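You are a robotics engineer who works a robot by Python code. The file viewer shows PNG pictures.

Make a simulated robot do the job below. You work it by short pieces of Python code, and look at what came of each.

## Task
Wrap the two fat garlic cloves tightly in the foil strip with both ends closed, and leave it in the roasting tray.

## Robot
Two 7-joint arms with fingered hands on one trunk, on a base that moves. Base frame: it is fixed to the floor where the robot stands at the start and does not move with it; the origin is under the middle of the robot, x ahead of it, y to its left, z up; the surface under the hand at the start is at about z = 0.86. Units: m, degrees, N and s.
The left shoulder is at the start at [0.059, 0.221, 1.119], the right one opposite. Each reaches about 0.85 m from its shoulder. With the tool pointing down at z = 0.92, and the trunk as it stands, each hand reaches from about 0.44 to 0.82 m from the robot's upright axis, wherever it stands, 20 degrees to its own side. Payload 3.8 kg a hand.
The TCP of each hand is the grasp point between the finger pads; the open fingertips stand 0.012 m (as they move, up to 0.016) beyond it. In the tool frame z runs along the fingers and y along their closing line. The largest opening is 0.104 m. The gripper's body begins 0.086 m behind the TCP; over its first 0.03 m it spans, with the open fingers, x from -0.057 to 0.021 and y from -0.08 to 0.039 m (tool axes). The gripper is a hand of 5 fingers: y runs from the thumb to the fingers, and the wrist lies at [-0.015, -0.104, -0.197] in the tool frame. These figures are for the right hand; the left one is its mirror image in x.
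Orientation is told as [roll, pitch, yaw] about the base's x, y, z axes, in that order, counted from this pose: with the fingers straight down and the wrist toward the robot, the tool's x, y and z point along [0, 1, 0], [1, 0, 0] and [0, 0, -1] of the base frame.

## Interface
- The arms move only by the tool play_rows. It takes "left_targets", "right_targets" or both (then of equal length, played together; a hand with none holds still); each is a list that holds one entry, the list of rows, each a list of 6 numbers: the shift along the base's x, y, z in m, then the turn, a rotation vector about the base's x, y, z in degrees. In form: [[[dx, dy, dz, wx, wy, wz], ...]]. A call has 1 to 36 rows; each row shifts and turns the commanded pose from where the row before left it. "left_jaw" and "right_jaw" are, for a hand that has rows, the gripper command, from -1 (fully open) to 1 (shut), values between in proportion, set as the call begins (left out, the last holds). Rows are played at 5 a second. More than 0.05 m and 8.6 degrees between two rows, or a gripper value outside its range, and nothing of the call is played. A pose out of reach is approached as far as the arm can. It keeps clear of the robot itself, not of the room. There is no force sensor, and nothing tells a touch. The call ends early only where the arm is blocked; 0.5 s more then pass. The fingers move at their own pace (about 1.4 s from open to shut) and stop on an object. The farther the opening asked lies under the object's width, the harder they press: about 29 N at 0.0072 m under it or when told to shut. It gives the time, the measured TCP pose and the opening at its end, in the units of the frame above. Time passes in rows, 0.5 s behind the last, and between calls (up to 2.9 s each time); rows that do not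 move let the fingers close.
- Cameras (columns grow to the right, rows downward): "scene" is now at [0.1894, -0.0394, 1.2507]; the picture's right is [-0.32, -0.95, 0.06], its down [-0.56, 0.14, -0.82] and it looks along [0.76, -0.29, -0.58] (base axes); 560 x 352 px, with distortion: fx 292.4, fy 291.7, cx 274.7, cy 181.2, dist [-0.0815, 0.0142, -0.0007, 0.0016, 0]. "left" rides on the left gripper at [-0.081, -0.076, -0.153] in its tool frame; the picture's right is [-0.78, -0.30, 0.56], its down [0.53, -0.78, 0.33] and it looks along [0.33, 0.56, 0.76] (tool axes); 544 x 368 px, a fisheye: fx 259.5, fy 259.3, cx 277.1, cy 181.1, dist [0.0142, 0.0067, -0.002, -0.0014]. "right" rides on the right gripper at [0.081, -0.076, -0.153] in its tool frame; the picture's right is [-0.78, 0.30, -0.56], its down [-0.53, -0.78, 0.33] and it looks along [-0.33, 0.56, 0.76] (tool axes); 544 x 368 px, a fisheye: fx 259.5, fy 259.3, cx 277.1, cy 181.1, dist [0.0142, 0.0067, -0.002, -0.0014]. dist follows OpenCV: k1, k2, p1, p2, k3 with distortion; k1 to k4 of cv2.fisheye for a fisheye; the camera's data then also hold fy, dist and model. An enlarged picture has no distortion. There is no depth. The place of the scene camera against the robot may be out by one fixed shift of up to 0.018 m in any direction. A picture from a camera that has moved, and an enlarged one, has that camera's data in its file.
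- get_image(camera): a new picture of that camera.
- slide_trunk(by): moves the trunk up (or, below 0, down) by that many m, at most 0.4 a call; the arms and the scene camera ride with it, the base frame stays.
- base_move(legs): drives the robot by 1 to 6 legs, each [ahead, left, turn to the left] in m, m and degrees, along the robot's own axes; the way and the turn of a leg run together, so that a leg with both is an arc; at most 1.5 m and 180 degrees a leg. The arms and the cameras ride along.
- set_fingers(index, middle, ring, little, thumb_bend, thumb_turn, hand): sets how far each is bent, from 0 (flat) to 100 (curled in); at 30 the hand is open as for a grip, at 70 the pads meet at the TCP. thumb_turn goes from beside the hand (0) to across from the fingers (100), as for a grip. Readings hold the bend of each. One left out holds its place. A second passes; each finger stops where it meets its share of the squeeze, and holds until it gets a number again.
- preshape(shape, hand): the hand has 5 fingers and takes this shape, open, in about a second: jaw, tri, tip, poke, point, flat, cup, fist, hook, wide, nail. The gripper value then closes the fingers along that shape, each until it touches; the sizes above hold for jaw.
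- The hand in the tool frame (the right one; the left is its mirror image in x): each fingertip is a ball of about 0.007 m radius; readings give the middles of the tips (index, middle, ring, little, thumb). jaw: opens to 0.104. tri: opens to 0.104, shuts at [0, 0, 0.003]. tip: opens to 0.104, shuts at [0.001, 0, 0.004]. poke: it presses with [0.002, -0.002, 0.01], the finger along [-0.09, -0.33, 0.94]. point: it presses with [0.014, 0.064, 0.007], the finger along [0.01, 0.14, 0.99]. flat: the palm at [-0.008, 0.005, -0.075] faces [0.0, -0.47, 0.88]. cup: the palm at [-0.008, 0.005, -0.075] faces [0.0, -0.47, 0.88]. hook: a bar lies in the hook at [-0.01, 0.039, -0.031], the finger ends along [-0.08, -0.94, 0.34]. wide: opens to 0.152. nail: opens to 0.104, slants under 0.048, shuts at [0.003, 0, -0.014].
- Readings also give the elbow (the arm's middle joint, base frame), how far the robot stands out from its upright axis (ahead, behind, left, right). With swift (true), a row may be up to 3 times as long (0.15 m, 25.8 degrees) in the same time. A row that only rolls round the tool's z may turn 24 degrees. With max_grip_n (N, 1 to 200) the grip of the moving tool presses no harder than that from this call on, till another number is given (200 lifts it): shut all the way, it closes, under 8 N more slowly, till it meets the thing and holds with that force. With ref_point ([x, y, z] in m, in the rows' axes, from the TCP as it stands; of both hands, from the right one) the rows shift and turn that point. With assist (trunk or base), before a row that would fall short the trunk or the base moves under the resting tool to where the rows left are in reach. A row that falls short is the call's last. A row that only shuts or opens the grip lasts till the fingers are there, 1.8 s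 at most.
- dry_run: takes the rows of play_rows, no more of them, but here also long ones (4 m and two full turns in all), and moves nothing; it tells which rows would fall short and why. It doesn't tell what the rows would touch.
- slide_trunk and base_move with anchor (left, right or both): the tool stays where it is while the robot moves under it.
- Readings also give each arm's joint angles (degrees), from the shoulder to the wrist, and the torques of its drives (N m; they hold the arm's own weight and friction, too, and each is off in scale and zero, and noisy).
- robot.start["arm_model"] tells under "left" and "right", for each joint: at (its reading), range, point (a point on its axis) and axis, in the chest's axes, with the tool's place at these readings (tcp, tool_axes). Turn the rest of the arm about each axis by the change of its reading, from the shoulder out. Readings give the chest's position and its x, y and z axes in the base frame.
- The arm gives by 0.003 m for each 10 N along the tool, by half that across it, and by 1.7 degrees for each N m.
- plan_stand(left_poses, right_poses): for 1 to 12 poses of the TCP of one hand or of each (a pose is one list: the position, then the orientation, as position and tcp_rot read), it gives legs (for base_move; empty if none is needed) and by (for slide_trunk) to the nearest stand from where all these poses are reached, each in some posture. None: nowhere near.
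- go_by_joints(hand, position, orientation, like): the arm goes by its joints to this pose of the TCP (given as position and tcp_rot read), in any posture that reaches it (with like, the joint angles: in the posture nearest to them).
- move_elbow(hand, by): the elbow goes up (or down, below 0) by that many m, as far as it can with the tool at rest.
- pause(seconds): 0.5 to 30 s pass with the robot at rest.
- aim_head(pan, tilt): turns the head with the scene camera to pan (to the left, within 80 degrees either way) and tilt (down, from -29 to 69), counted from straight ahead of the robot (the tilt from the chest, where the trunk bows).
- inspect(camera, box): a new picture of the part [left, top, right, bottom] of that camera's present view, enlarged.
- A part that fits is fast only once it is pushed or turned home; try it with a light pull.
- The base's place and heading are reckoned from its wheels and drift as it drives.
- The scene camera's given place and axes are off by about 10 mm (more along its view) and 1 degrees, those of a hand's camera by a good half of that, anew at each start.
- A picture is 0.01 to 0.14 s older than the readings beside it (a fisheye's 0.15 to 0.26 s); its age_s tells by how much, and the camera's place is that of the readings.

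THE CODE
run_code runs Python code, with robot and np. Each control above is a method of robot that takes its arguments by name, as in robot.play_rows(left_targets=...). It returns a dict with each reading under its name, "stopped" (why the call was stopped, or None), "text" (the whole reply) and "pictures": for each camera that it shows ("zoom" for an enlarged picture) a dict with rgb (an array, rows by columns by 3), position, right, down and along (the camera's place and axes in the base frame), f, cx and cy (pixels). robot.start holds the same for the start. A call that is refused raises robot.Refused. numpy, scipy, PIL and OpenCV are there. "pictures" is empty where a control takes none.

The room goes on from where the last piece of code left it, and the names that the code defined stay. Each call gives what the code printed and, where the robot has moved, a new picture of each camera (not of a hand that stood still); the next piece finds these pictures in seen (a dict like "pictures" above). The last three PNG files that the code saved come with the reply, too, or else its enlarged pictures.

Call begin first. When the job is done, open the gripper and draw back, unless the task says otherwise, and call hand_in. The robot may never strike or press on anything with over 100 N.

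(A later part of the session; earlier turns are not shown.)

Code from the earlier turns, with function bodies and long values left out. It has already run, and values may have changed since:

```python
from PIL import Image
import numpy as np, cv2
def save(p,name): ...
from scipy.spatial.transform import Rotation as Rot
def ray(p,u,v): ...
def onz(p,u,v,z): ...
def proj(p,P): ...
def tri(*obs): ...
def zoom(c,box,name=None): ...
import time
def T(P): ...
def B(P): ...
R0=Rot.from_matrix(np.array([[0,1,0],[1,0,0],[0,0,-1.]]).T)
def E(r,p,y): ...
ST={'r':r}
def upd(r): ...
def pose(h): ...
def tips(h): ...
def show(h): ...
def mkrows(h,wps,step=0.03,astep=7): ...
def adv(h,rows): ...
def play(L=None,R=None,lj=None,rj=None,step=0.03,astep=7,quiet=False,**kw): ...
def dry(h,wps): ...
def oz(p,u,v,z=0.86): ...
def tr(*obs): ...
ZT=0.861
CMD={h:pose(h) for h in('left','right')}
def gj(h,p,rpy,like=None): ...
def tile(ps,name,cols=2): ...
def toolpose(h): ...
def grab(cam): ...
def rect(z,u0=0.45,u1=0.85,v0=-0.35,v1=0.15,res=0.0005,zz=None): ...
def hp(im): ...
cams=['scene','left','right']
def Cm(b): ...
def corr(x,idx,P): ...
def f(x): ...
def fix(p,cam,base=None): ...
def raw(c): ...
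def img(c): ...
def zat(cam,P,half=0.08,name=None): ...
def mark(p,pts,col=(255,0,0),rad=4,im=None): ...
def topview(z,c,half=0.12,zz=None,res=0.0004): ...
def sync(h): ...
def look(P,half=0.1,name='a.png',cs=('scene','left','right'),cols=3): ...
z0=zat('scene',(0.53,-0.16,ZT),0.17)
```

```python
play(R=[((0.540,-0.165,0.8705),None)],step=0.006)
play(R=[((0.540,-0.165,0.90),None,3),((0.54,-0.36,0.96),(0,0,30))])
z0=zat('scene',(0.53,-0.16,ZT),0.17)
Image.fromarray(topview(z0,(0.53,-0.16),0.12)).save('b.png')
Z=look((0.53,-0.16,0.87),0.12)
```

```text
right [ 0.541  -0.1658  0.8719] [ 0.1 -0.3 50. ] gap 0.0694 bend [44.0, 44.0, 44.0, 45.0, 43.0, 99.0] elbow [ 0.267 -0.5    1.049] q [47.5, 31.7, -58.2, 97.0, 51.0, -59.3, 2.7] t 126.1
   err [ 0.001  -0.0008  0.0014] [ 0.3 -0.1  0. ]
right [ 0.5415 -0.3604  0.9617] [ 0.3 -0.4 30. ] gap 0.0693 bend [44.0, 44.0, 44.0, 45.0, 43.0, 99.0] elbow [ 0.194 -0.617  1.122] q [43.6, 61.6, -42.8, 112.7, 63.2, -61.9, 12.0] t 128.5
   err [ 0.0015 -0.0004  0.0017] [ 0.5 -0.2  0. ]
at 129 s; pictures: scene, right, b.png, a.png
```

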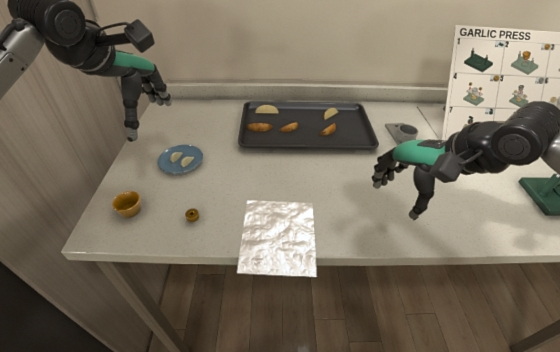

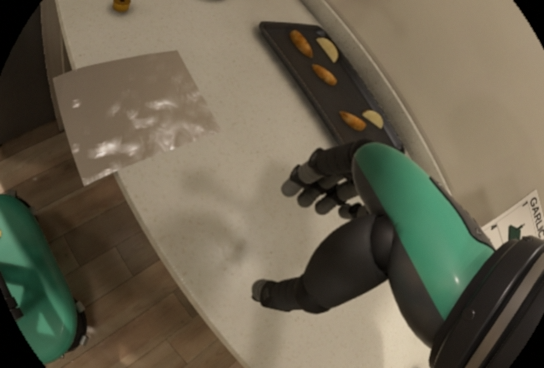

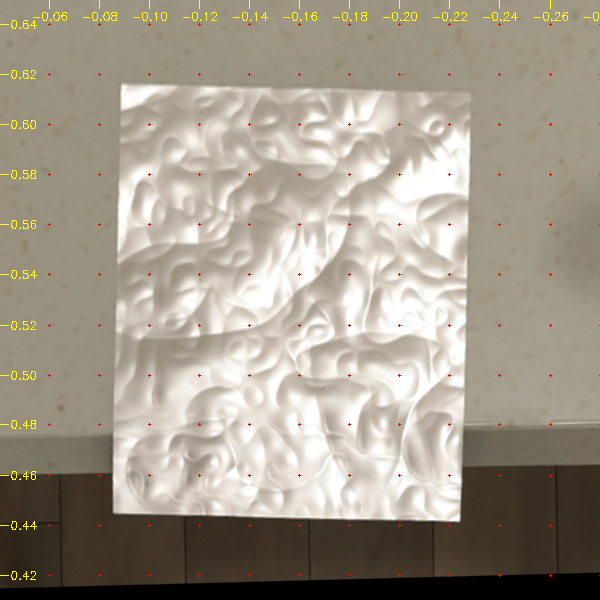

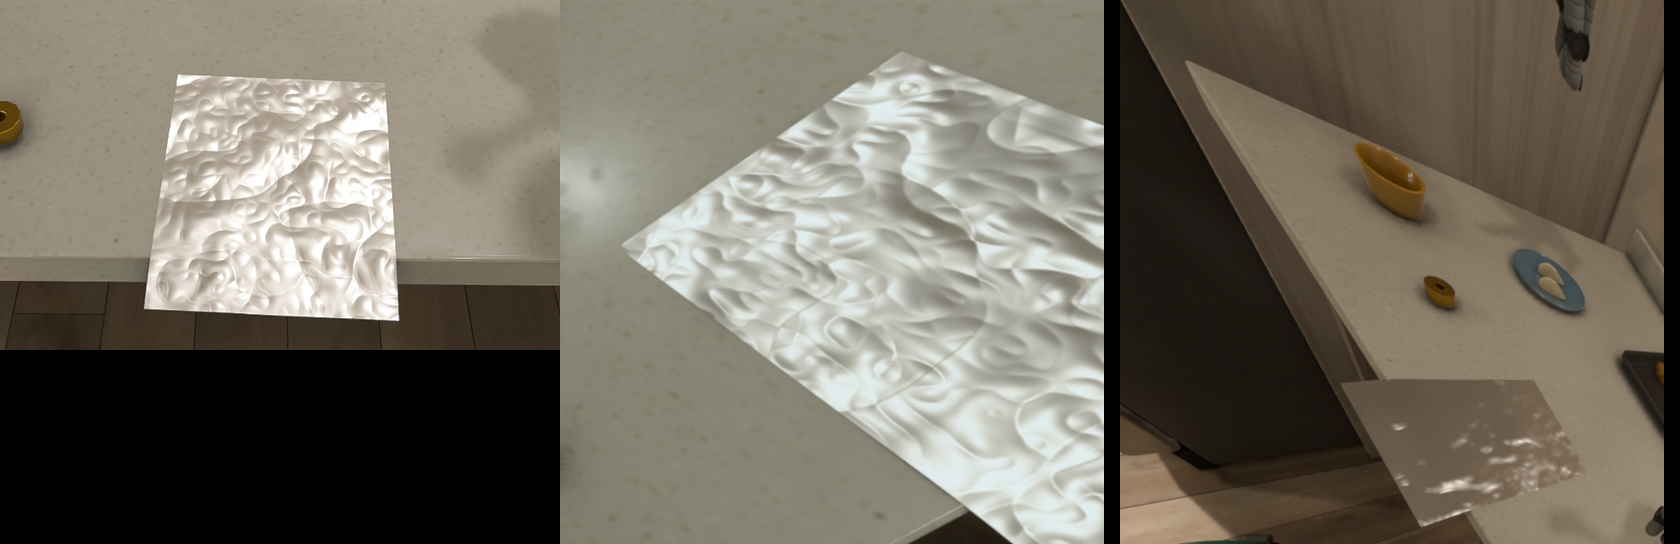

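```python
play(R=[((0.52,-0.38,1.0),(0,0,30))],quiet=True)
for sh in ['point','poke','hook','cup','flat']:
    upd(robot.preshape(shape=sh,hand='right')); print(sh,ST['r']['right_bend'],ST['r']['right_fingertips'])
ft=np.array(ST['r']['right_fingertips'])
def tcp_for(P,Q,off):
    Q=Q if isinstance(Q,Rot) else E(*Q)
    return np.array(P)-(Q*R0).apply(off)
for rp in [(0,-60,0),(0,-60,30),(0,-60,50),(0,-45,30)]:
    Q=E(*rp); P=tcp_for((0.455,-0.157,0.845),Q,ft[1]); print(rp,P,'wrist',P+(Q*R0).apply([-0.015,-0.104,-0.197]),'\n',P+(Q*R0).apply(ft))
    dry('right',[(P+[-0.02,-0.1,0.1],Q),(P,Q)])
print(T(ST['r']['chest position']))
```

```text
point [27.0, 96.0, 97.0, 96.0, 99.0, 59.0] [[0.0138, 0.0645, -0.0013], [-0.0094, -0.0079, -0.052], [-0.0249, -0.0092, -0.0583], [-0.0378, -0.0105, -0.0613], [0.0179, 0.0335, -0.0271]]
poke [68.0, 91.0, 92.0, 93.0, 100.0, 93.0] [[0.002, 0.0041, 0.004], [-0.0084, -0.003, -0.0446], [-0.0245, -0.0073, -0.0496], [-0.0364, -0.0089, -0.0576], [0.0114, 0.0, -0.039]]
hook [59.0, 50.0, 54.0, 63.0, 76.0, 16.0] [[0.0077, 0.0341, -0.0164], [-0.0091, 0.0396, -0.0087], [-0.0283, 0.0347, -0.0134], [-0.0467, 0.024, -0.0275], [0.0487, 0.0491, -0.043]]
cup [0.0, 0.0, 1.0, 1.0, 77.0, 24.0] [[0.0194, 0.0979, -0.0269], [-0.0087, 0.1073, -0.023], [-0.0365, 0.0959, -0.0235], [-0.0636, 0.0741, -0.0362], [0.0531, 0.0416, -0.0347]]
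flat [0.0, 0.0, 0.0, 0.0, 73.0, 14.0] [[0.0106, 0.0968, -0.0252], [-0.0099, 0.1062, -0.0203], [-0.0329, 0.0973, -0.0239], [-0.0555, 0.074, -0.0352], [0.0404, 0.0561, -0.0477]]
(0, -60, 0) [ 0.4195 -0.1471  0.7429] wrist [ 0.1969 -0.1621  0.7513] 
 [[ 0.4461 -0.1365  0.8393]
 [ 0.455  -0.157   0.845 ]
 [ 0.4474 -0.18    0.8391]
 [ 0.426  -0.2026  0.8246]
 [ 0.4062 -0.1067  0.8153]]
right hand would fall short: row 3 (row 3: the arm would meet the robot's body; short by 0.144 m and 0.0 degrees; the last pose is in reach with the trunk moved by -0.15 m; with assist the robot looks for a place from which the rows are in reach)
right fingertips at the last pose, as now bent (base frame): [[0.36, -0.297, 0.84], [0.361, -0.319, 0.846], [0.345, -0.338, 0.84], [0.317, -0.351, 0.827], [0.336, -0.254, 0.816]]
(0, -60, 30) [ 0.4193 -0.1662  0.7429] wrist [ 0.234  -0.2905  0.7513] 
 [[ 0.437  -0.1437  0.8393]
 [ 0.455  -0.157   0.845 ]
 [ 0.4599 -0.1807  0.8391]
 [ 0.4527 -0.211   0.8246]
 [ 0.3876 -0.1378  0.8153]]
right hand would fall short: row 3 (row 3: the arm would meet the robot's body; short by 0.056 m and 0.0 degrees; the last pose is in reach with the trunk moved by -0.1 m; with assist the robot looks for a place from which the rows are in reach)
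right fingertips at the last pose, as now bent (base frame): [[0.349, -0.3, 0.84], [0.361, -0.319, 0.846], [0.356, -0.343, 0.84], [0.338, -0.369, 0.827], [0.306, -0.275, 0.816]]
(0, -60, 50) [ 0.4246 -0.1778  0.7429] wrist [ 0.293  -0.358   0.7513] 
 [[ 0.4335 -0.1507  0.8393]
 [ 0.455  -0.157   0.845 ]
 [ 0.4678 -0.1776  0.8391]
 [ 0.4713 -0.2085  0.8246]
 [ 0.3851 -0.162   0.8153]]
every row is in reach
right fingertips at the last pose, as now bent (base frame): [[0.343, -0.305, 0.84], [0.361, -0.319, 0.846], [0.365, -0.344, 0.84], [0.357, -0.374, 0.827], [0.295, -0.297, 0.816]]
(0, -45, 30) [ 0.3974 -0.1788  0.7556] wrist [ 0.2206 -0.2982  0.8213] 
 [[ 0.436  -0.1443  0.8418]
 [ 0.455  -0.157   0.845 ]
 [ 0.4588 -0.1813  0.8413]
 [ 0.449  -0.2131  0.8328]
 [ 0.3824 -0.1408  0.8289]]
every row is in reach
right fingertips at the last pose, as now bent (base frame): [[0.348, -0.3, 0.843], [0.361, -0.319, 0.846], [0.355, -0.343, 0.843], [0.334, -0.37, 0.835], [0.3, -0.276, 0.83]]
[ 0.0311 -0.1489  1.2284]
at 136 s; pictures: scene, right
```

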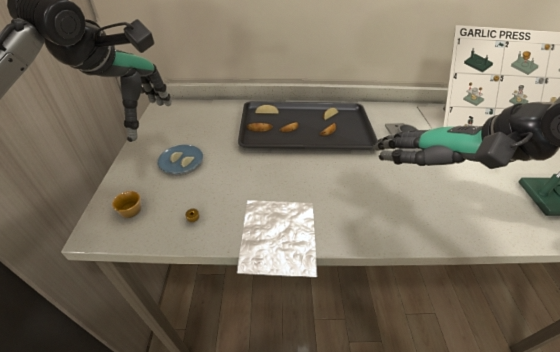

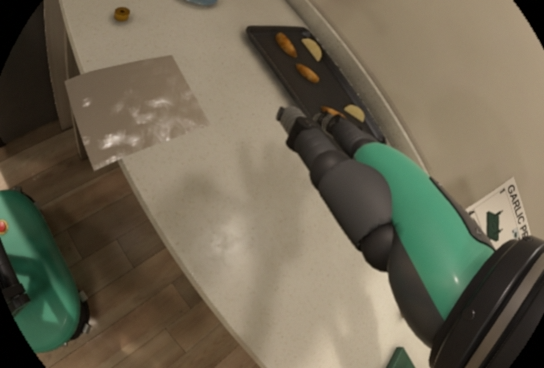

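```python
play(R=[((0.42,-0.42,0.95),(0,-35,25))],quiet=True)
play(L=[((0.56,-0.10,0.98),(0,0,-60)),((0.5135,-0.1565,0.90),(0,0,-87.5))],lj=-0.3)
play(L=[((0.5135,-0.1565,0.878),None,3),(None,None,2)])
print(tips('left'))
for z in (0.874,0.872,0.8705):
    r=play(L=[((0.5135,-0.1565,z),None),(None,None,1)],quiet=True)
    print(z,pose('left')[0]-CMD['left'][0],tips('left')[:,2],r['left_joint torques'])
Q=E(0,-35,25)
P=tcp_for((0.455,-0.157,0.842),Q,ft[1]);print(P)
dry('right',[((0.34,-0.35,0.85),Q),(P+[-0.04,-0.02,0],Q),(P,Q),(P+[0,0,0.04],Q),(P+[0.03,0,0.075],Q)])
```

```text
left [ 0.5126 -0.1559  0.9017] [  0.2   0.1 -87.3] gap 0.0667 bend [44.0, 44.0, 44.0, 44.0, 45.0, 99.0] elbow [0.278 0.166 1.046] q [49.3, 23.0, -50.7, 88.5, 72.2, -74.8, -42.2] t 141.1
   err [-0.0009  0.0006  0.0017] [ 0.1 -0.2  0.2]
left [ 0.5119 -0.1555  0.8779] [  0.2   0.1 -87.2] gap 0.0667 bend [44.0, 44.0, 44.0, 44.0, 45.0, 99.0] elbow [0.272 0.164 1.037] q [47.5, 22.8, -51.4, 87.1, 71.4, -72.7, -44.0] t 142.3
   err [-0.0016  0.001  -0.0001] [ 0.1 -0.2  0.3]
[[ 0.5088 -0.1968  0.8737]
 [ 0.5248 -0.1956  0.8738]
 [ 0.5407 -0.1965  0.8777]
 [ 0.5568 -0.1964  0.8909]
 [ 0.5096 -0.1136  0.8751]]
0.874 [-0.0006  0.0004  0.0008] [0.8706 0.8707 0.8746 0.8878 0.872 ] [13.75, 0.06, 5.51, 5.08, 0.41, 0.65, -0.04]
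0.872 [0.0001 0.002  0.0018] [0.8696 0.8697 0.8736 0.8868 0.871 ] [13.93, 0.0, 5.45, 4.91, 0.4, 0.65, 0.01]
0.8705 [-0.0004  0.0011  0.0011] [0.8675 0.8676 0.8717 0.8849 0.8686] [12.54, 0.49, 4.68, 4.02, 0.15, 0.42, -0.05]
[ 0.3825 -0.1799  0.7645]
every row is in reach
right fingertips at the last pose, as now bent (base frame): [[0.377, -0.31, 0.917], [0.389, -0.331, 0.918], [0.38, -0.354, 0.916], [0.357, -0.377, 0.914], [0.33, -0.283, 0.912]]
at 144 s; pictures: scene, right, left
```

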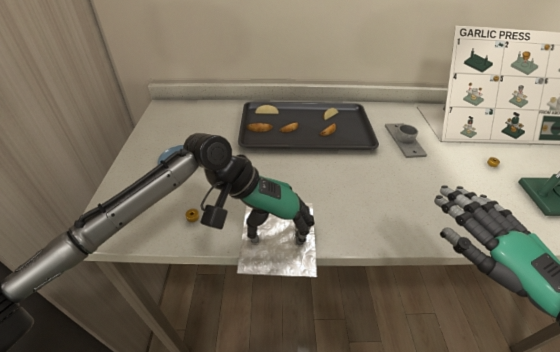

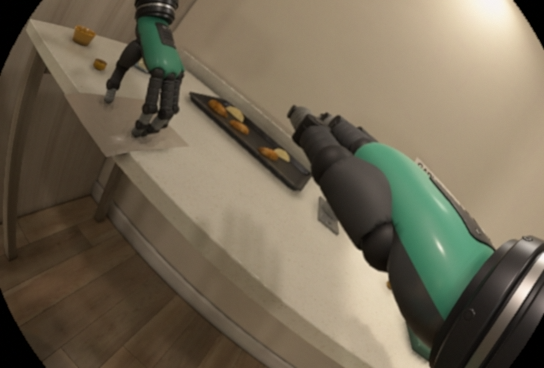

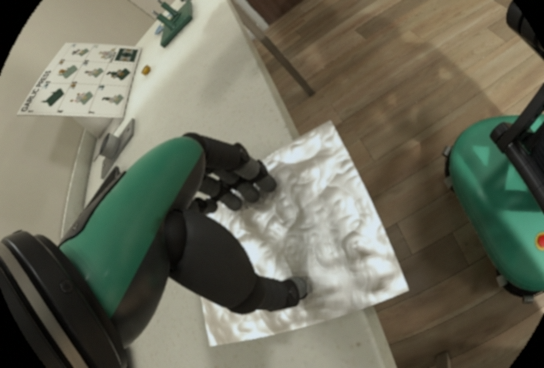

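```python
def tipgo(P,Q=Q,off=None): return (tcp_for(P,Q,ft[1] if off is None else off),Q)
play(R=[((0.34,-0.35,0.85),Q),tipgo((0.41,-0.19,0.842))])
play(R=[tipgo((0.460,-0.157,0.842))],step=0.012)
print(tips('right'))
play(R=[tipgo((0.460,-0.157,0.865)),tipgo((0.466,-0.157,0.885))],step=0.005)
print(tips('right'))
Z=look((0.49,-0.157,0.88),0.10)
```

```text
right [ 0.3392 -0.2132  0.7664] [  0.1 -35.1  24.8] gap 0.0959 bend [0.0, 0.0, 0.0, 0.0, 70.0, 0.0] elbow [ 0.198 -0.574  1.059] q [44.0, 49.9, -118.7, 116.9, -62.5, -67.6, 116.7] t 147.0
   err [ 0.0017 -0.0004  0.0019] [ 0.1 -0.1 -0.1]
right [ 0.3875 -0.18    0.7634] [  0.1 -35.1  24.8] gap 0.0959 bend [0.0, 0.0, 0.0, 0.0, 70.0, 0.0] elbow [ 0.223 -0.55   1.049] q [46.8, 43.6, -114.4, 111.7, -54.9, -64.0, 114.8] t 148.5
   err [-0.     -0.0002 -0.0011] [ 0.1 -0.1 -0.1]
[[ 0.4418 -0.1433  0.8397]
 [ 0.4599 -0.1575  0.8411]
 [ 0.4611 -0.1823  0.8389]
 [ 0.4484 -0.2126  0.8362]
 [ 0.3874 -0.1359  0.8338]]
right [ 0.3947 -0.1811  0.8069] [  0.2 -35.1  24.8] gap 0.0959 bend [0.0, 0.0, 0.0, 0.0, 70.0, 0.0] elbow [ 0.225 -0.567  1.07 ] q [50.5, 47.4, -113.1, 120.0, -50.1, -63.7, 109.4] t 150.8
   err [ 0.0012 -0.0012 -0.0006] [ 0.2 -0.  -0.1]
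[[ 0.449  -0.1444  0.8832]
 [ 0.4672 -0.1586  0.8845]
 [ 0.4684 -0.1833  0.8823]
 [ 0.4557 -0.2136  0.8796]
 [ 0.3947 -0.137   0.8774]]
at 151 s; pictures: scene, right, a.png
```

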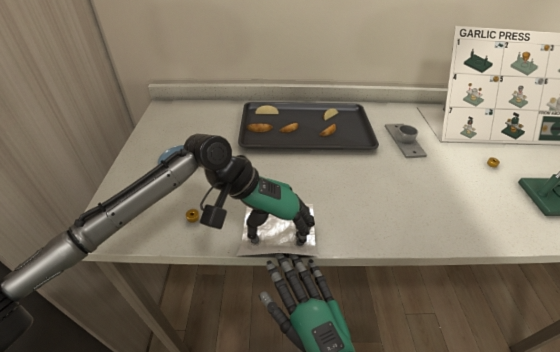

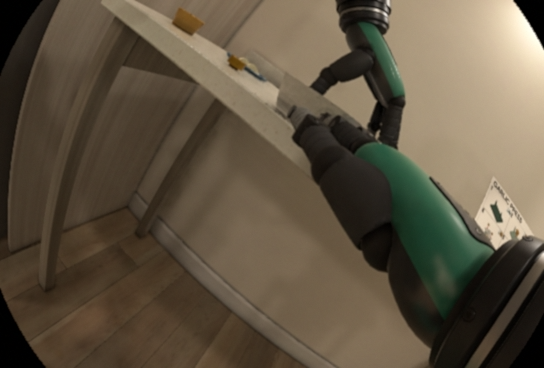

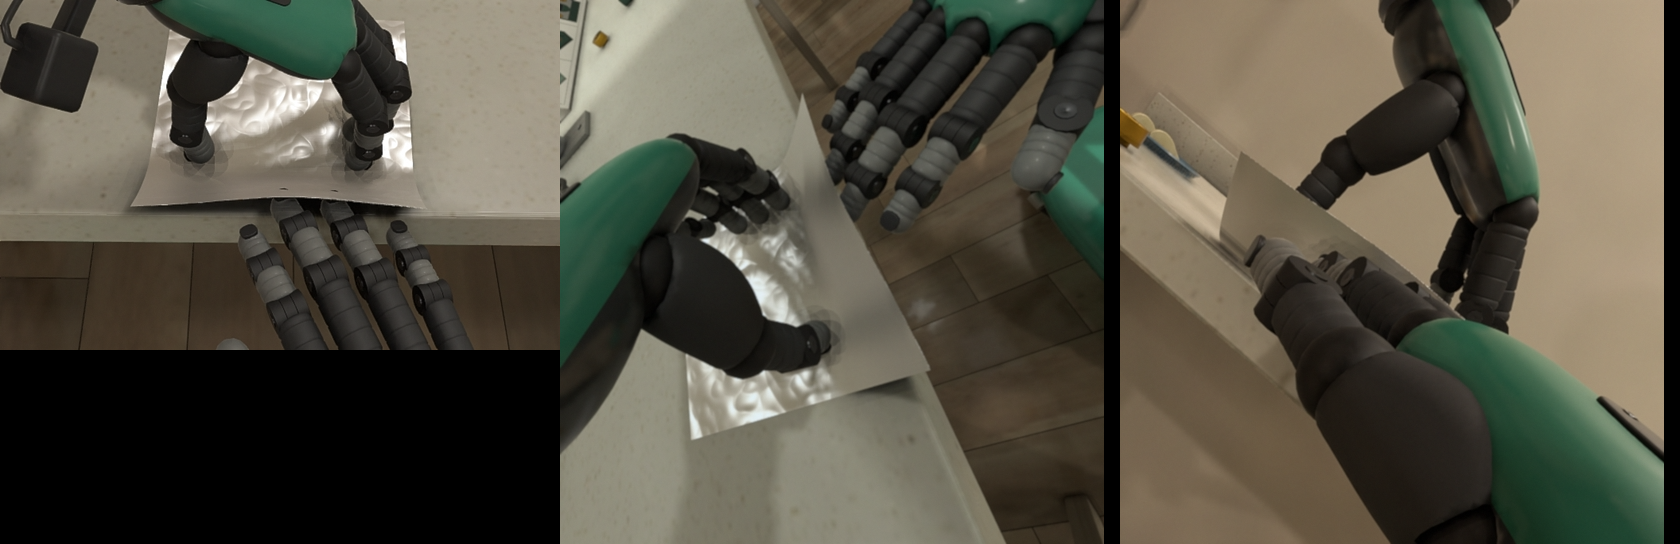

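```python
play(R=[tipgo((0.476,-0.152,0.892)),tipgo((0.487,-0.150,0.894))],step=0.004)
Z1={c:zat(c,(0.50,-0.157,0.885),0.1*(1.3 if c=='scene' else 1)) for c in cams}
play(R=[tipgo((0.42,-0.16,0.894))],step=0.01)
Z={c:zat(c,(0.50,-0.157,0.885),0.1*(1.3 if c=='scene' else 1)) for c in cams}
tile([Z1[c] for c in cams]+[Z[c] for c in cams],'a.png',3)
```

```text
right [ 0.4151 -0.1749  0.8169] [  0.1 -35.1  24.8] gap 0.0959 bend [0.0, 0.0, 0.0, 0.0, 70.0, 0.0] elbow [ 0.233 -0.562  1.075] q [52.1, 46.7, -111.0, 119.6, -46.6, -61.9, 107.9] t 152.6
   err [ 0.0006 -0.002   0.0004] [ 0.1 -0.1 -0.1]
right [ 0.3481 -0.1841  0.8186] [  0.3 -35.   24.9] gap 0.0959 bend [0.0, 0.0, 0.0, 0.0, 70.0, 0.0] elbow [ 0.204 -0.577  1.065] q [46.5, 49.7, -115.2, 126.1, -54.5, -68.8, 106.6] t 154.5
   err [ 0.0006 -0.0012  0.0021] [0.2 0.1 0.1]
at 154 s; pictures: scene, right, a.png
```

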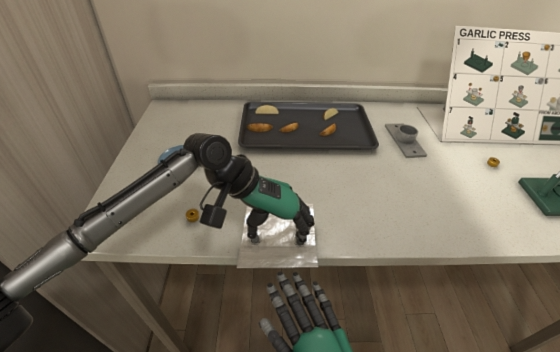

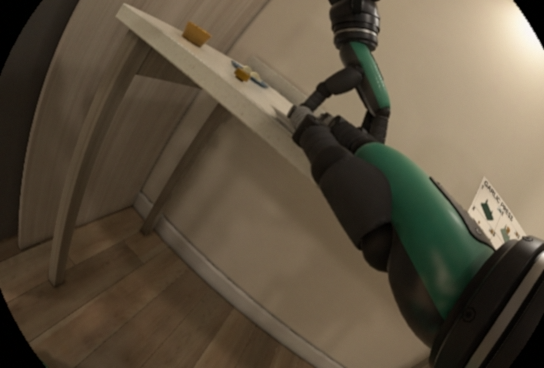

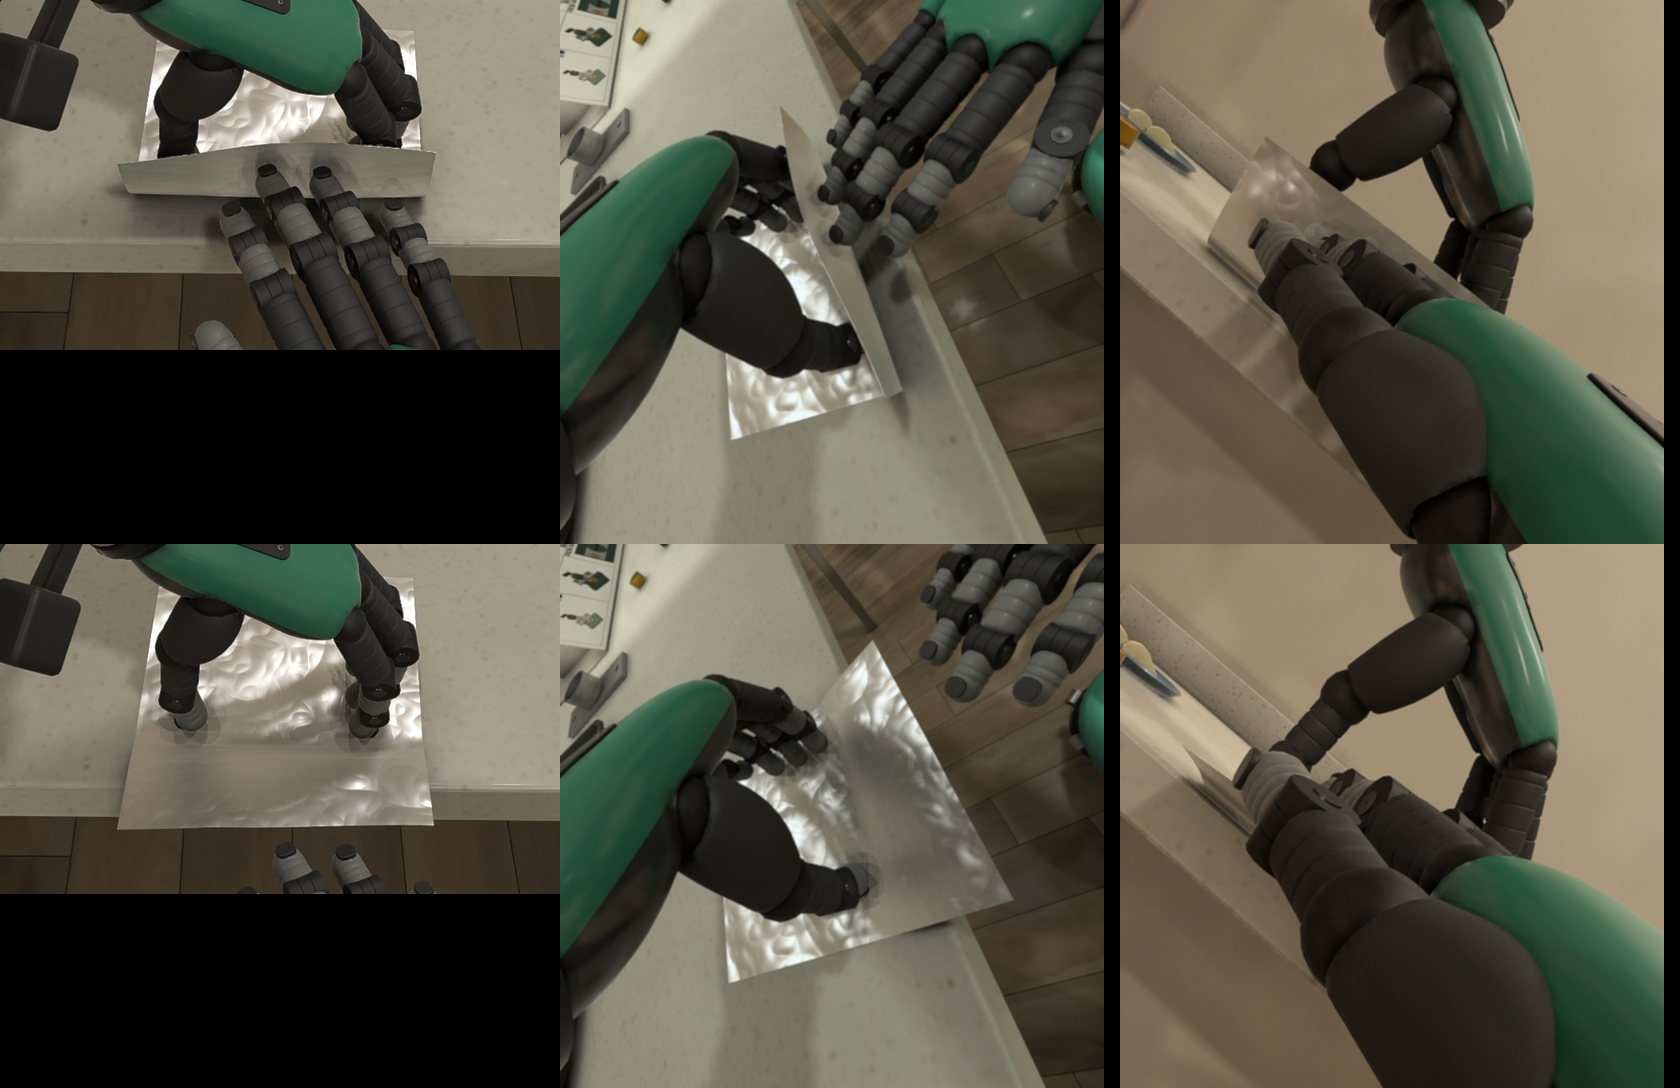

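```python
print('NL',tr((Z['scene'],118,829-544),(Z['left'],1012-560,898-544),(Z['right'],1183-1120,745-544)))
print('NR',tr((Z['scene'],433,825-544),(Z['left'],873-560,640-544)))
print('NL up',tr((Z1['scene'],118,163),(Z1['left'],886-560,397),(Z1['right'],1267-1120,137)))
print('NR up',tr((Z1['scene'],435,153),(Z1['left'],780-560,107)))
play(R=[tipgo((0.42,-0.36,0.90))],quiet=True)
play(R=[((0.42,-0.38,0.87),(0,-35,25))],quiet=True)
zz=zat('right',(0.50,-0.226,0.865),0.07); z2=zat('left',(0.49,-0.087,0.865),0.05)
tile([zz,z2],'a.png')
```

```text
NL (array([ 0.4477, -0.0865,  0.8734]), [0.0013, 0.0018, 0.0006])
NR (array([ 0.4462, -0.2235,  0.887 ]), [0.0001, 0.0001])
NL up (array([ 0.4825, -0.0865,  0.9141]), [0.0015, 0.0018, 0.0006])
NR up (array([ 0.4866, -0.223 ,  0.9219]), [0.0005, 0.0005])
at 157 s; pictures: scene, right, a.png
```

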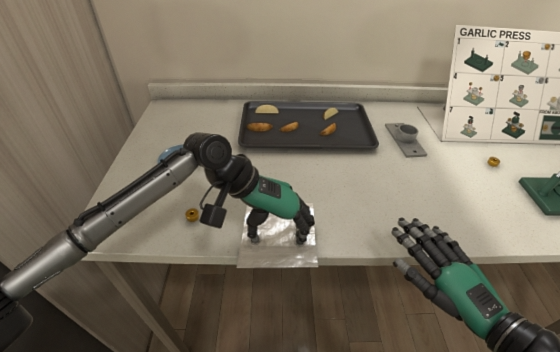

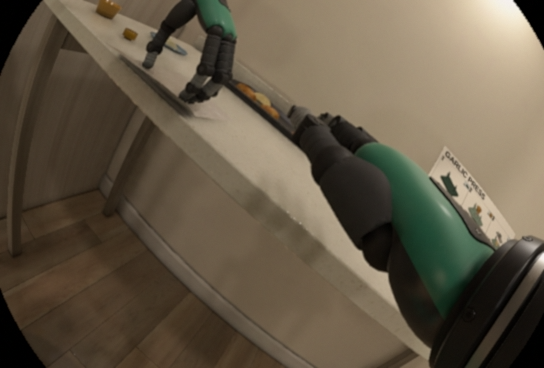

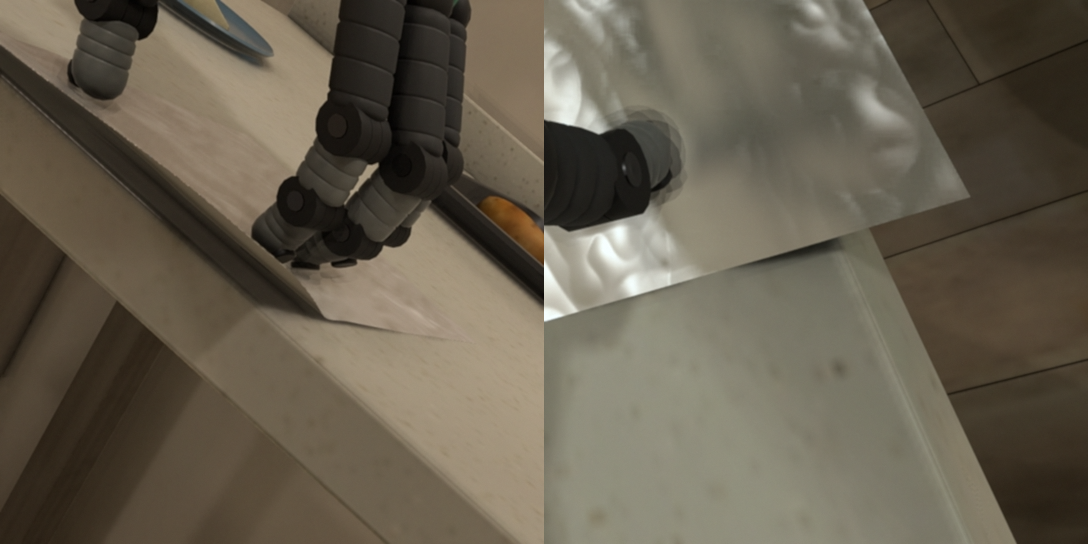

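```python
def press(h,z0=0.8745,zc=0.8705):
    p=CMD[h][0]; return play(**{h[0].upper():[((p[0],p[1],z0),None,3),((p[0],p[1],zc),None,2),(None,None,1)]})
play(L=[((0.5135,-0.1565,0.89),None,2),((0.580,-0.1565,0.89),None)],quiet=True); press('left'); print(tips('left'))
Q=E(0,-28,20)
play(R=[tipgo((0.42,-0.36,0.92),Q),tipgo((0.41,-0.19,0.86),Q),tipgo((0.42,-0.155,0.855),Q),tipgo((0.464,-0.15,0.857),Q,)],step=0.02)
play(R=[tipgo((0.468,-0.15,0.88),Q),tipgo((0.482,-0.15,0.902),Q)],step=0.005)
print(tips('right'))
Z=look((0.52,-0.157,0.885),0.10)
```

```text
left [ 0.579  -0.1546  0.8711] [  0.1  -0.1 -87.6] gap 0.0654 bend [44.0, 44.0, 44.0, 44.0, 45.0, 99.0] elbow [0.309 0.123 1.061] q [55.6, 13.9, -50.6, 64.5, 74.9, -73.0, -56.2] t 160.2
   err [-0.001   0.0019  0.0006] [-0.1 -0.1 -0.1]
[[ 0.5756 -0.1959  0.8671]
 [ 0.5909 -0.1948  0.8664]
 [ 0.6075 -0.1958  0.871 ]
 [ 0.6236 -0.1957  0.8841]
 [ 0.577  -0.1127  0.8681]]
right [ 0.3831 -0.1704  0.7897] [  0.3 -28.5  20. ] gap 0.0959 bend [0.0, 0.0, 0.0, 0.0, 70.0, 0.0] elbow [ 0.234 -0.546  1.055] q [50.1, 42.2, -112.9, 119.9, -39.1, -70.1, 105.0] t 164.6
   err [ 0.0016 -0.0009  0.0005] [ 0.4 -0.4  0.1]
right [ 0.4009 -0.1704  0.8365] [  0.3 -28.5  19.9] gap 0.0959 bend [0.0, 0.0, 0.0, 0.0, 70.0, 0.0] elbow [ 0.245 -0.556  1.077] q [55.0, 45.0, -110.2, 126.6, -32.3, -70.2, 100.0] t 167.2
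   err [ 0.0015 -0.0009  0.0023] [ 0.4 -0.4  0. ]
[[ 0.466  -0.1357  0.9049]
 [ 0.483  -0.1513  0.905 ]
 [ 0.4819 -0.1762  0.9038]
 [ 0.4666 -0.2053  0.9038]
 [ 0.4122 -0.1239  0.9044]]
at 167 s; pictures: scene, right, left, a.png
```

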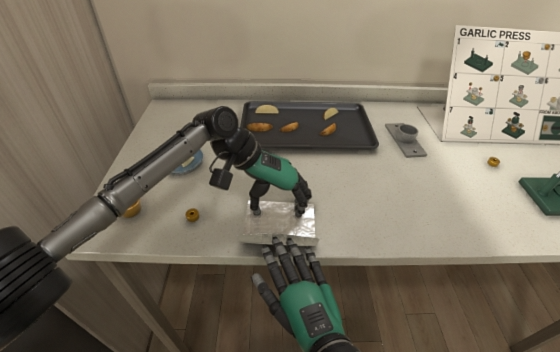

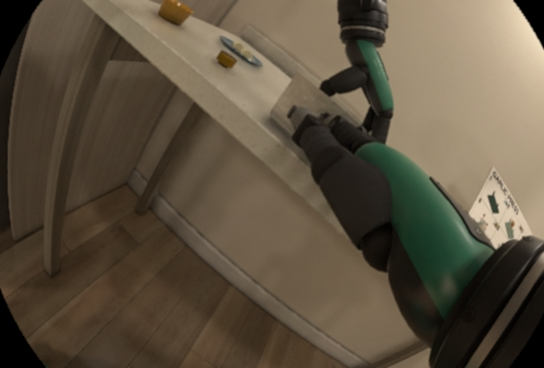

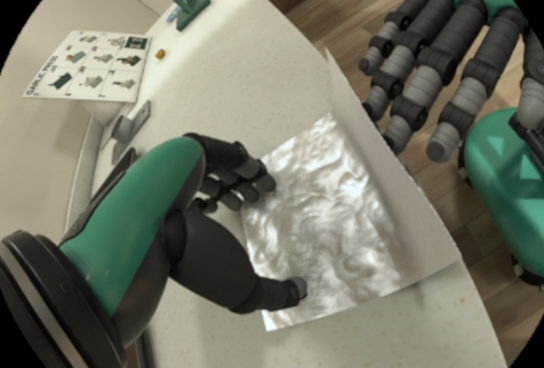

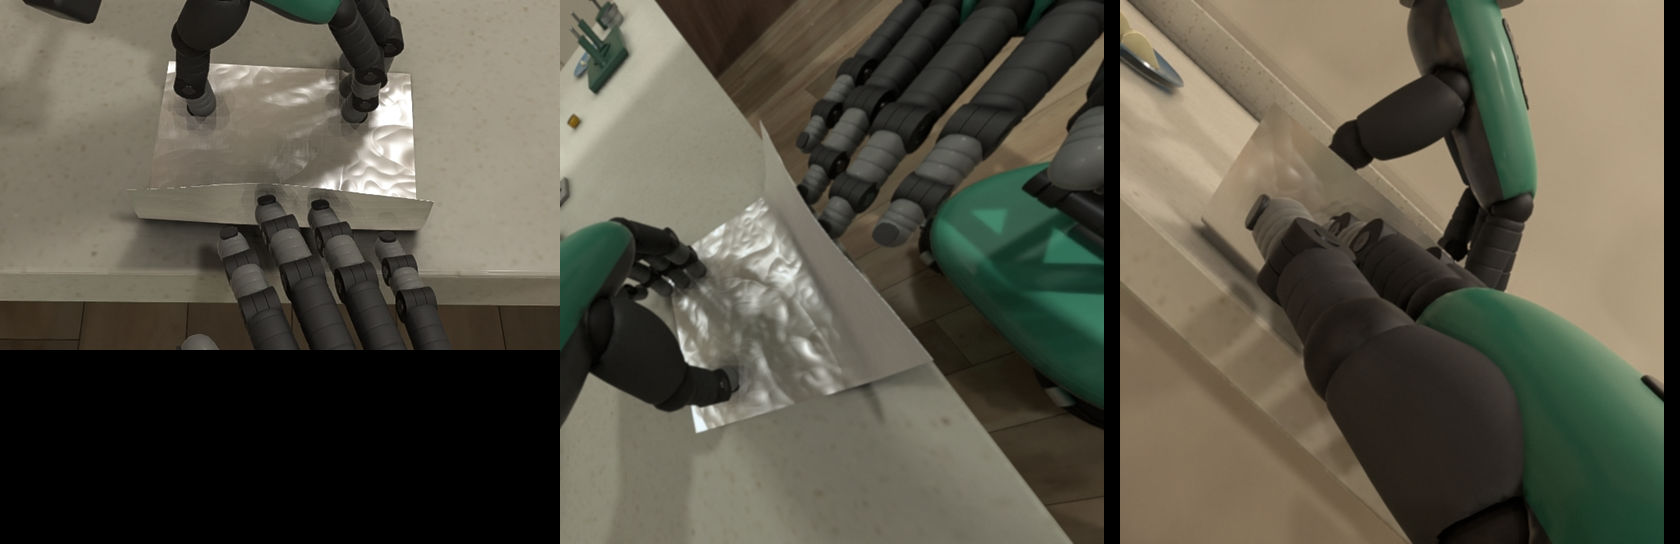

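```python
play(R=[tipgo((0.505,-0.15,0.900),Q),tipgo((0.525,-0.15,0.895),Q)],step=0.005)
print(tips('right'))
Z=look((0.525,-0.157,0.88),0.10)
```

```text
right [ 0.4455 -0.1683  0.8282] [  0.4 -28.5  19.9] gap 0.0959 bend [0.0, 0.0, 0.0, 0.0, 70.0, 0.0] elbow [ 0.25  -0.551  1.081] q [56.5, 43.7, -106.8, 120.2, -28.7, -64.0, 100.3] t 169.5
   err [0.003  0.0013 0.001 ] [ 0.5 -0.3  0.1]
[[ 0.5106 -0.1336  0.8966]
 [ 0.5276 -0.1492  0.8967]
 [ 0.5265 -0.1741  0.8954]
 [ 0.5111 -0.2032  0.8955]
 [ 0.4567 -0.1218  0.8962]]
at 170 s; pictures: scene, right, a.png
```

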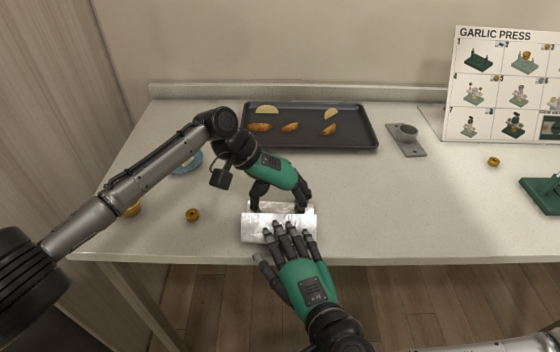

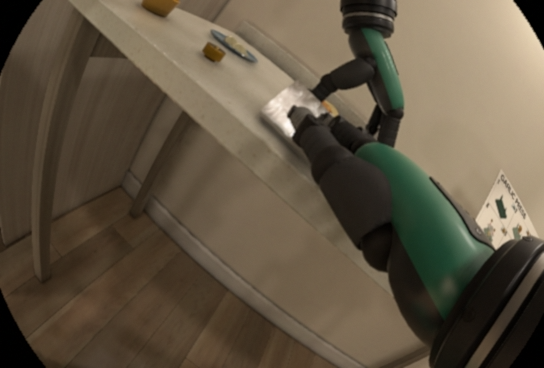

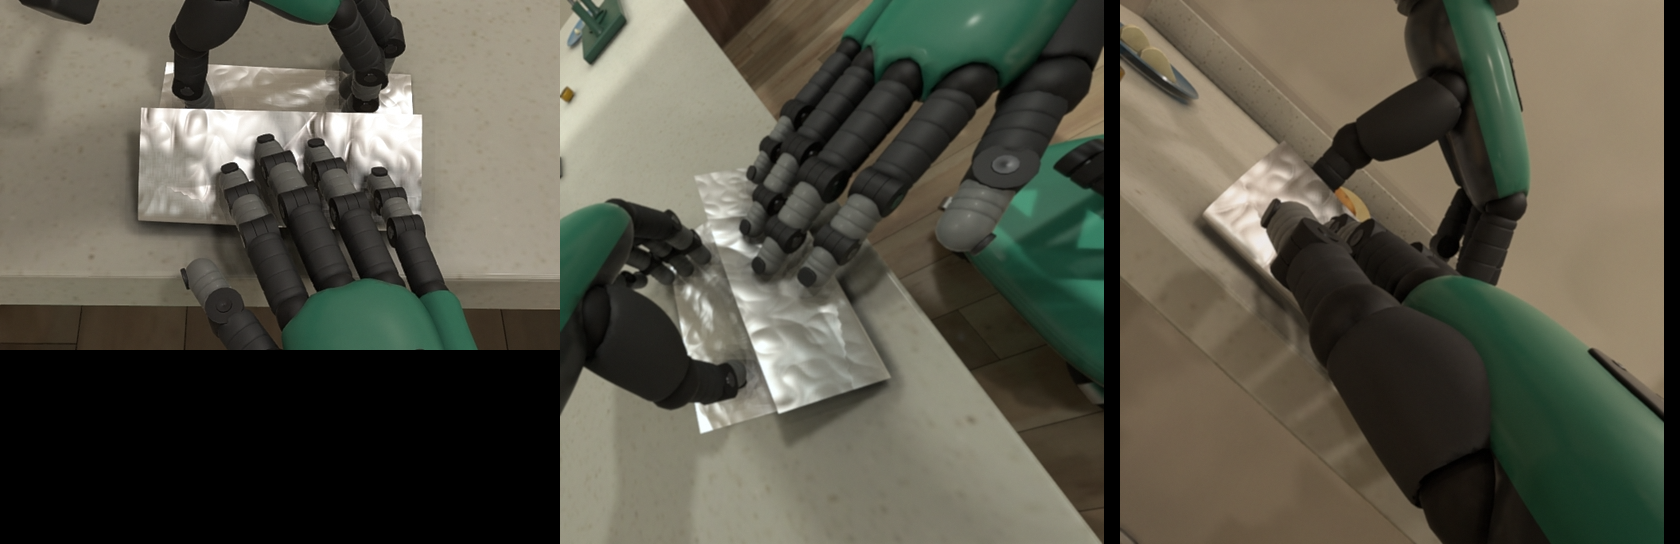

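```python
Z1={c:zat(c,(0.525,-0.087,0.875),0.045*(1.4 if c=='scene' else 1)) for c in cams}
play(R=[tipgo((0.51,-0.15,0.925),Q),tipgo((0.45,-0.15,0.93),Q)],step=0.008)
Z={c:zat(c,(0.525,-0.087,0.88),0.05*(1.4 if c=='scene' else 1)) for c in cams}
tile([Z1[c] for c in cams]+[Z[c] for c in cams],'a.png',3)
```

```text
right [ 0.3691 -0.1713  0.8633] [  0.3 -28.5  19.9] gap 0.0959 bend [0.0, 0.0, 0.0, 0.0, 70.0, 0.0] elbow [ 0.237 -0.562  1.078] q [54.0, 46.9, -110.9, 134.5, -33.2, -75.8, 96.6] t 172.5
   err [ 0.0016 -0.0017  0.0011] [ 0.4 -0.4  0. ]
at 173 s; pictures: scene, right, a.png
```

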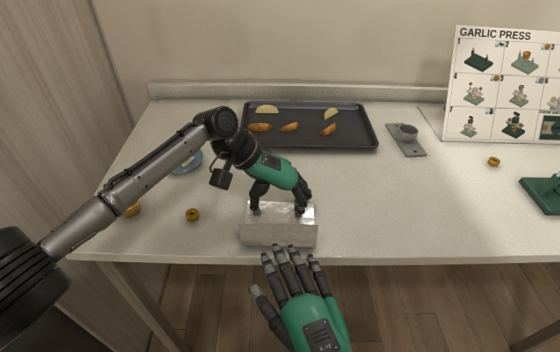

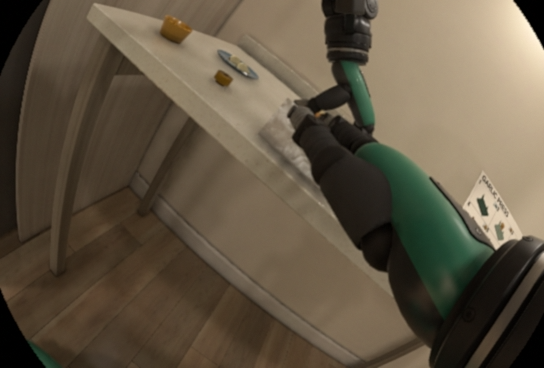

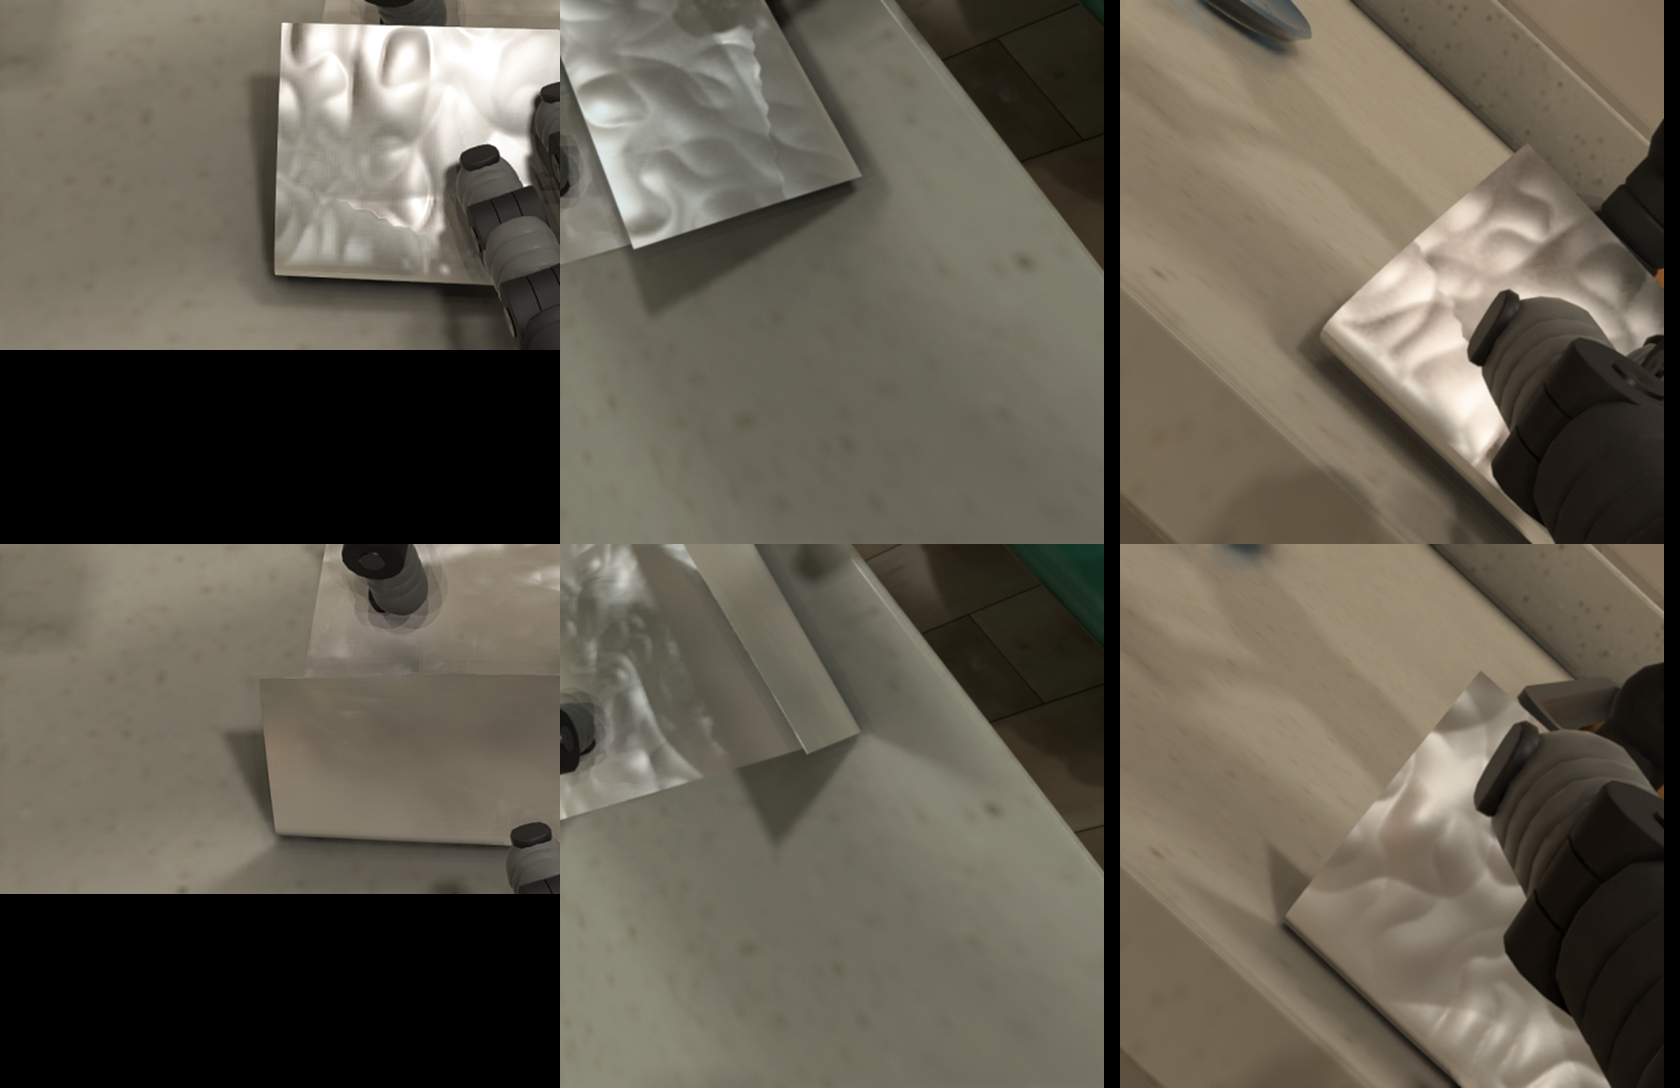

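```python
def tt(Zs,s=None,l=None,r=None,row=0):
    o=[]
    if s: o.append((Zs['scene'],s[0],s[1]-544*row))
    if l: o.append((Zs['left'],l[0]-560,l[1]-544*row))
    if r: o.append((Zs['right'],r[0]-1120,r[1]-544*row))
    return tr(*o)
print('pressed corner',tt(Z1,(282,23),(634,248),(1527,144)),'kink',tt(Z1,(275,272),(861,176),(1322,328)))
print('free corner',tt(Z,(259,679),(807,753),(1481,671),1),'kink',tt(Z,(276,832),(859,732),(1286,916),1))
```

```text
pressed corner (array([ 0.5431, -0.0863,  0.9067]), [0.0005, 0.0008, 0.0008]) kink (array([ 0.5041, -0.086 ,  0.8672]), [0.0007, 0.0007, 0.0009])
free corner (array([ 0.5089, -0.0847,  0.9156]), [0.0011, 0.0011, 0.0015]) kink (array([ 0.5026, -0.0855,  0.8606]), [0.0015, 0.0013, 0.0015])
at 173 s; pictures: none, as the robot has not moved
```

```python
play(R=[tipgo((0.44,-0.25,0.95),Q),((0.45,-0.45,0.98),(0,-15,20))],quiet=True)
play(L=[((0.58,-0.1565,0.90),None,3)])
dry('left',[((0.54,-0.156,0.872),(0,0,-90))]+[(None,(0,0,a)) for a in range(-60,91,30)])
dry('left',[((0.54,-0.156,0.872),(0,0,-90))]+[(None,(0,0,a)) for a in range(-105,-181,-15)])
```

```text
left [ 0.5786 -0.1548  0.9005] [  0.   -0.1 -87.6] gap 0.0655 bend [44.0, 44.0, 44.0, 44.0, 45.0, 99.0] elbow [0.308 0.125 1.071] q [57.1, 14.6, -49.8, 67.2, 75.2, -75.5, -53.5] t 175.0
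   err [-0.0014  0.0017  0.0005] [-0.1 -0.  -0.1]
every row is in reach
left fingertips at the last pose, as now bent (base frame): [[0.461, -0.312, 0.869], [0.445, -0.307, 0.869], [0.431, -0.299, 0.873], [0.416, -0.292, 0.886], [0.424, -0.387, 0.87]]
left hand would fall short: row 6, 7 (row 6: the arm is stretched; short by 0.001 m and 9.0 degrees; the last pose is in reach with the trunk moved by -0.15 m; with assist the robot looks for a place from which the rows are in reach)
left fingertips at the last pose, as now bent (base frame): [[0.404, -0.327, 0.869], [0.399, -0.343, 0.869], [0.391, -0.357, 0.873], [0.384, -0.372, 0.886], [0.479, -0.364, 0.87]]
at 175 s; pictures: scene, right, left
```

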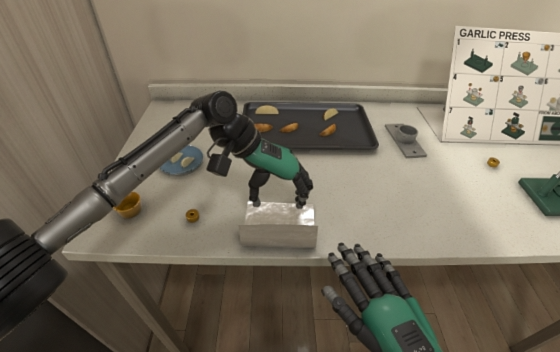

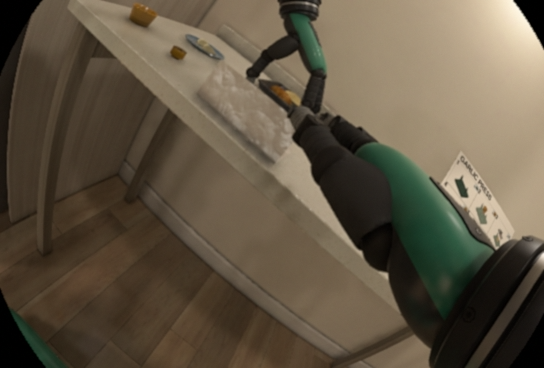

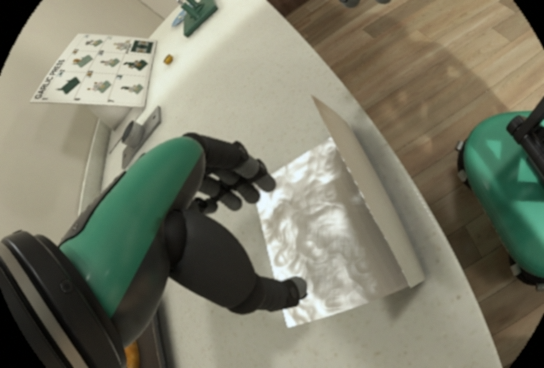

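```python
play(L=[((0.58,-0.1565,0.96),None),((0.70,0.03,0.96),(0,0,-70))])
upd(robot.preshape(shape='tip',hand='left'))
play(L=[(None,None,3)],lj=0.25)
Za=look((0.735,0.08,0.875),0.05,'a.png')
```

```text
left [0.6995 0.032  0.959 ] [  0.   -0.3 -70.1] gap 0.0655 bend [44.0, 44.0, 44.0, 44.0, 45.0, 99.0] elbow [0.348 0.135 1.157] q [75.0, 15.9, -39.8, 29.6, 77.0, -79.0, -68.9] t 177.4
   err [-0.0005  0.002  -0.001 ] [-0.3 -0.1 -0.1]
left [0.6987 0.0306 0.9587] [  0.2  -0.3 -70. ] gap 0.0414 bend [55.0, 93.0, 95.0, 96.0, 54.0, 100.0] elbow [0.346 0.134 1.154] q [75.0, 16.0, -39.8, 29.9, 76.9, -79.0, -68.7] t 180.3
   err [-0.0013  0.0006 -0.0013] [-0.2 -0.3  0. ]
at 180 s; pictures: scene, left, a.png
```

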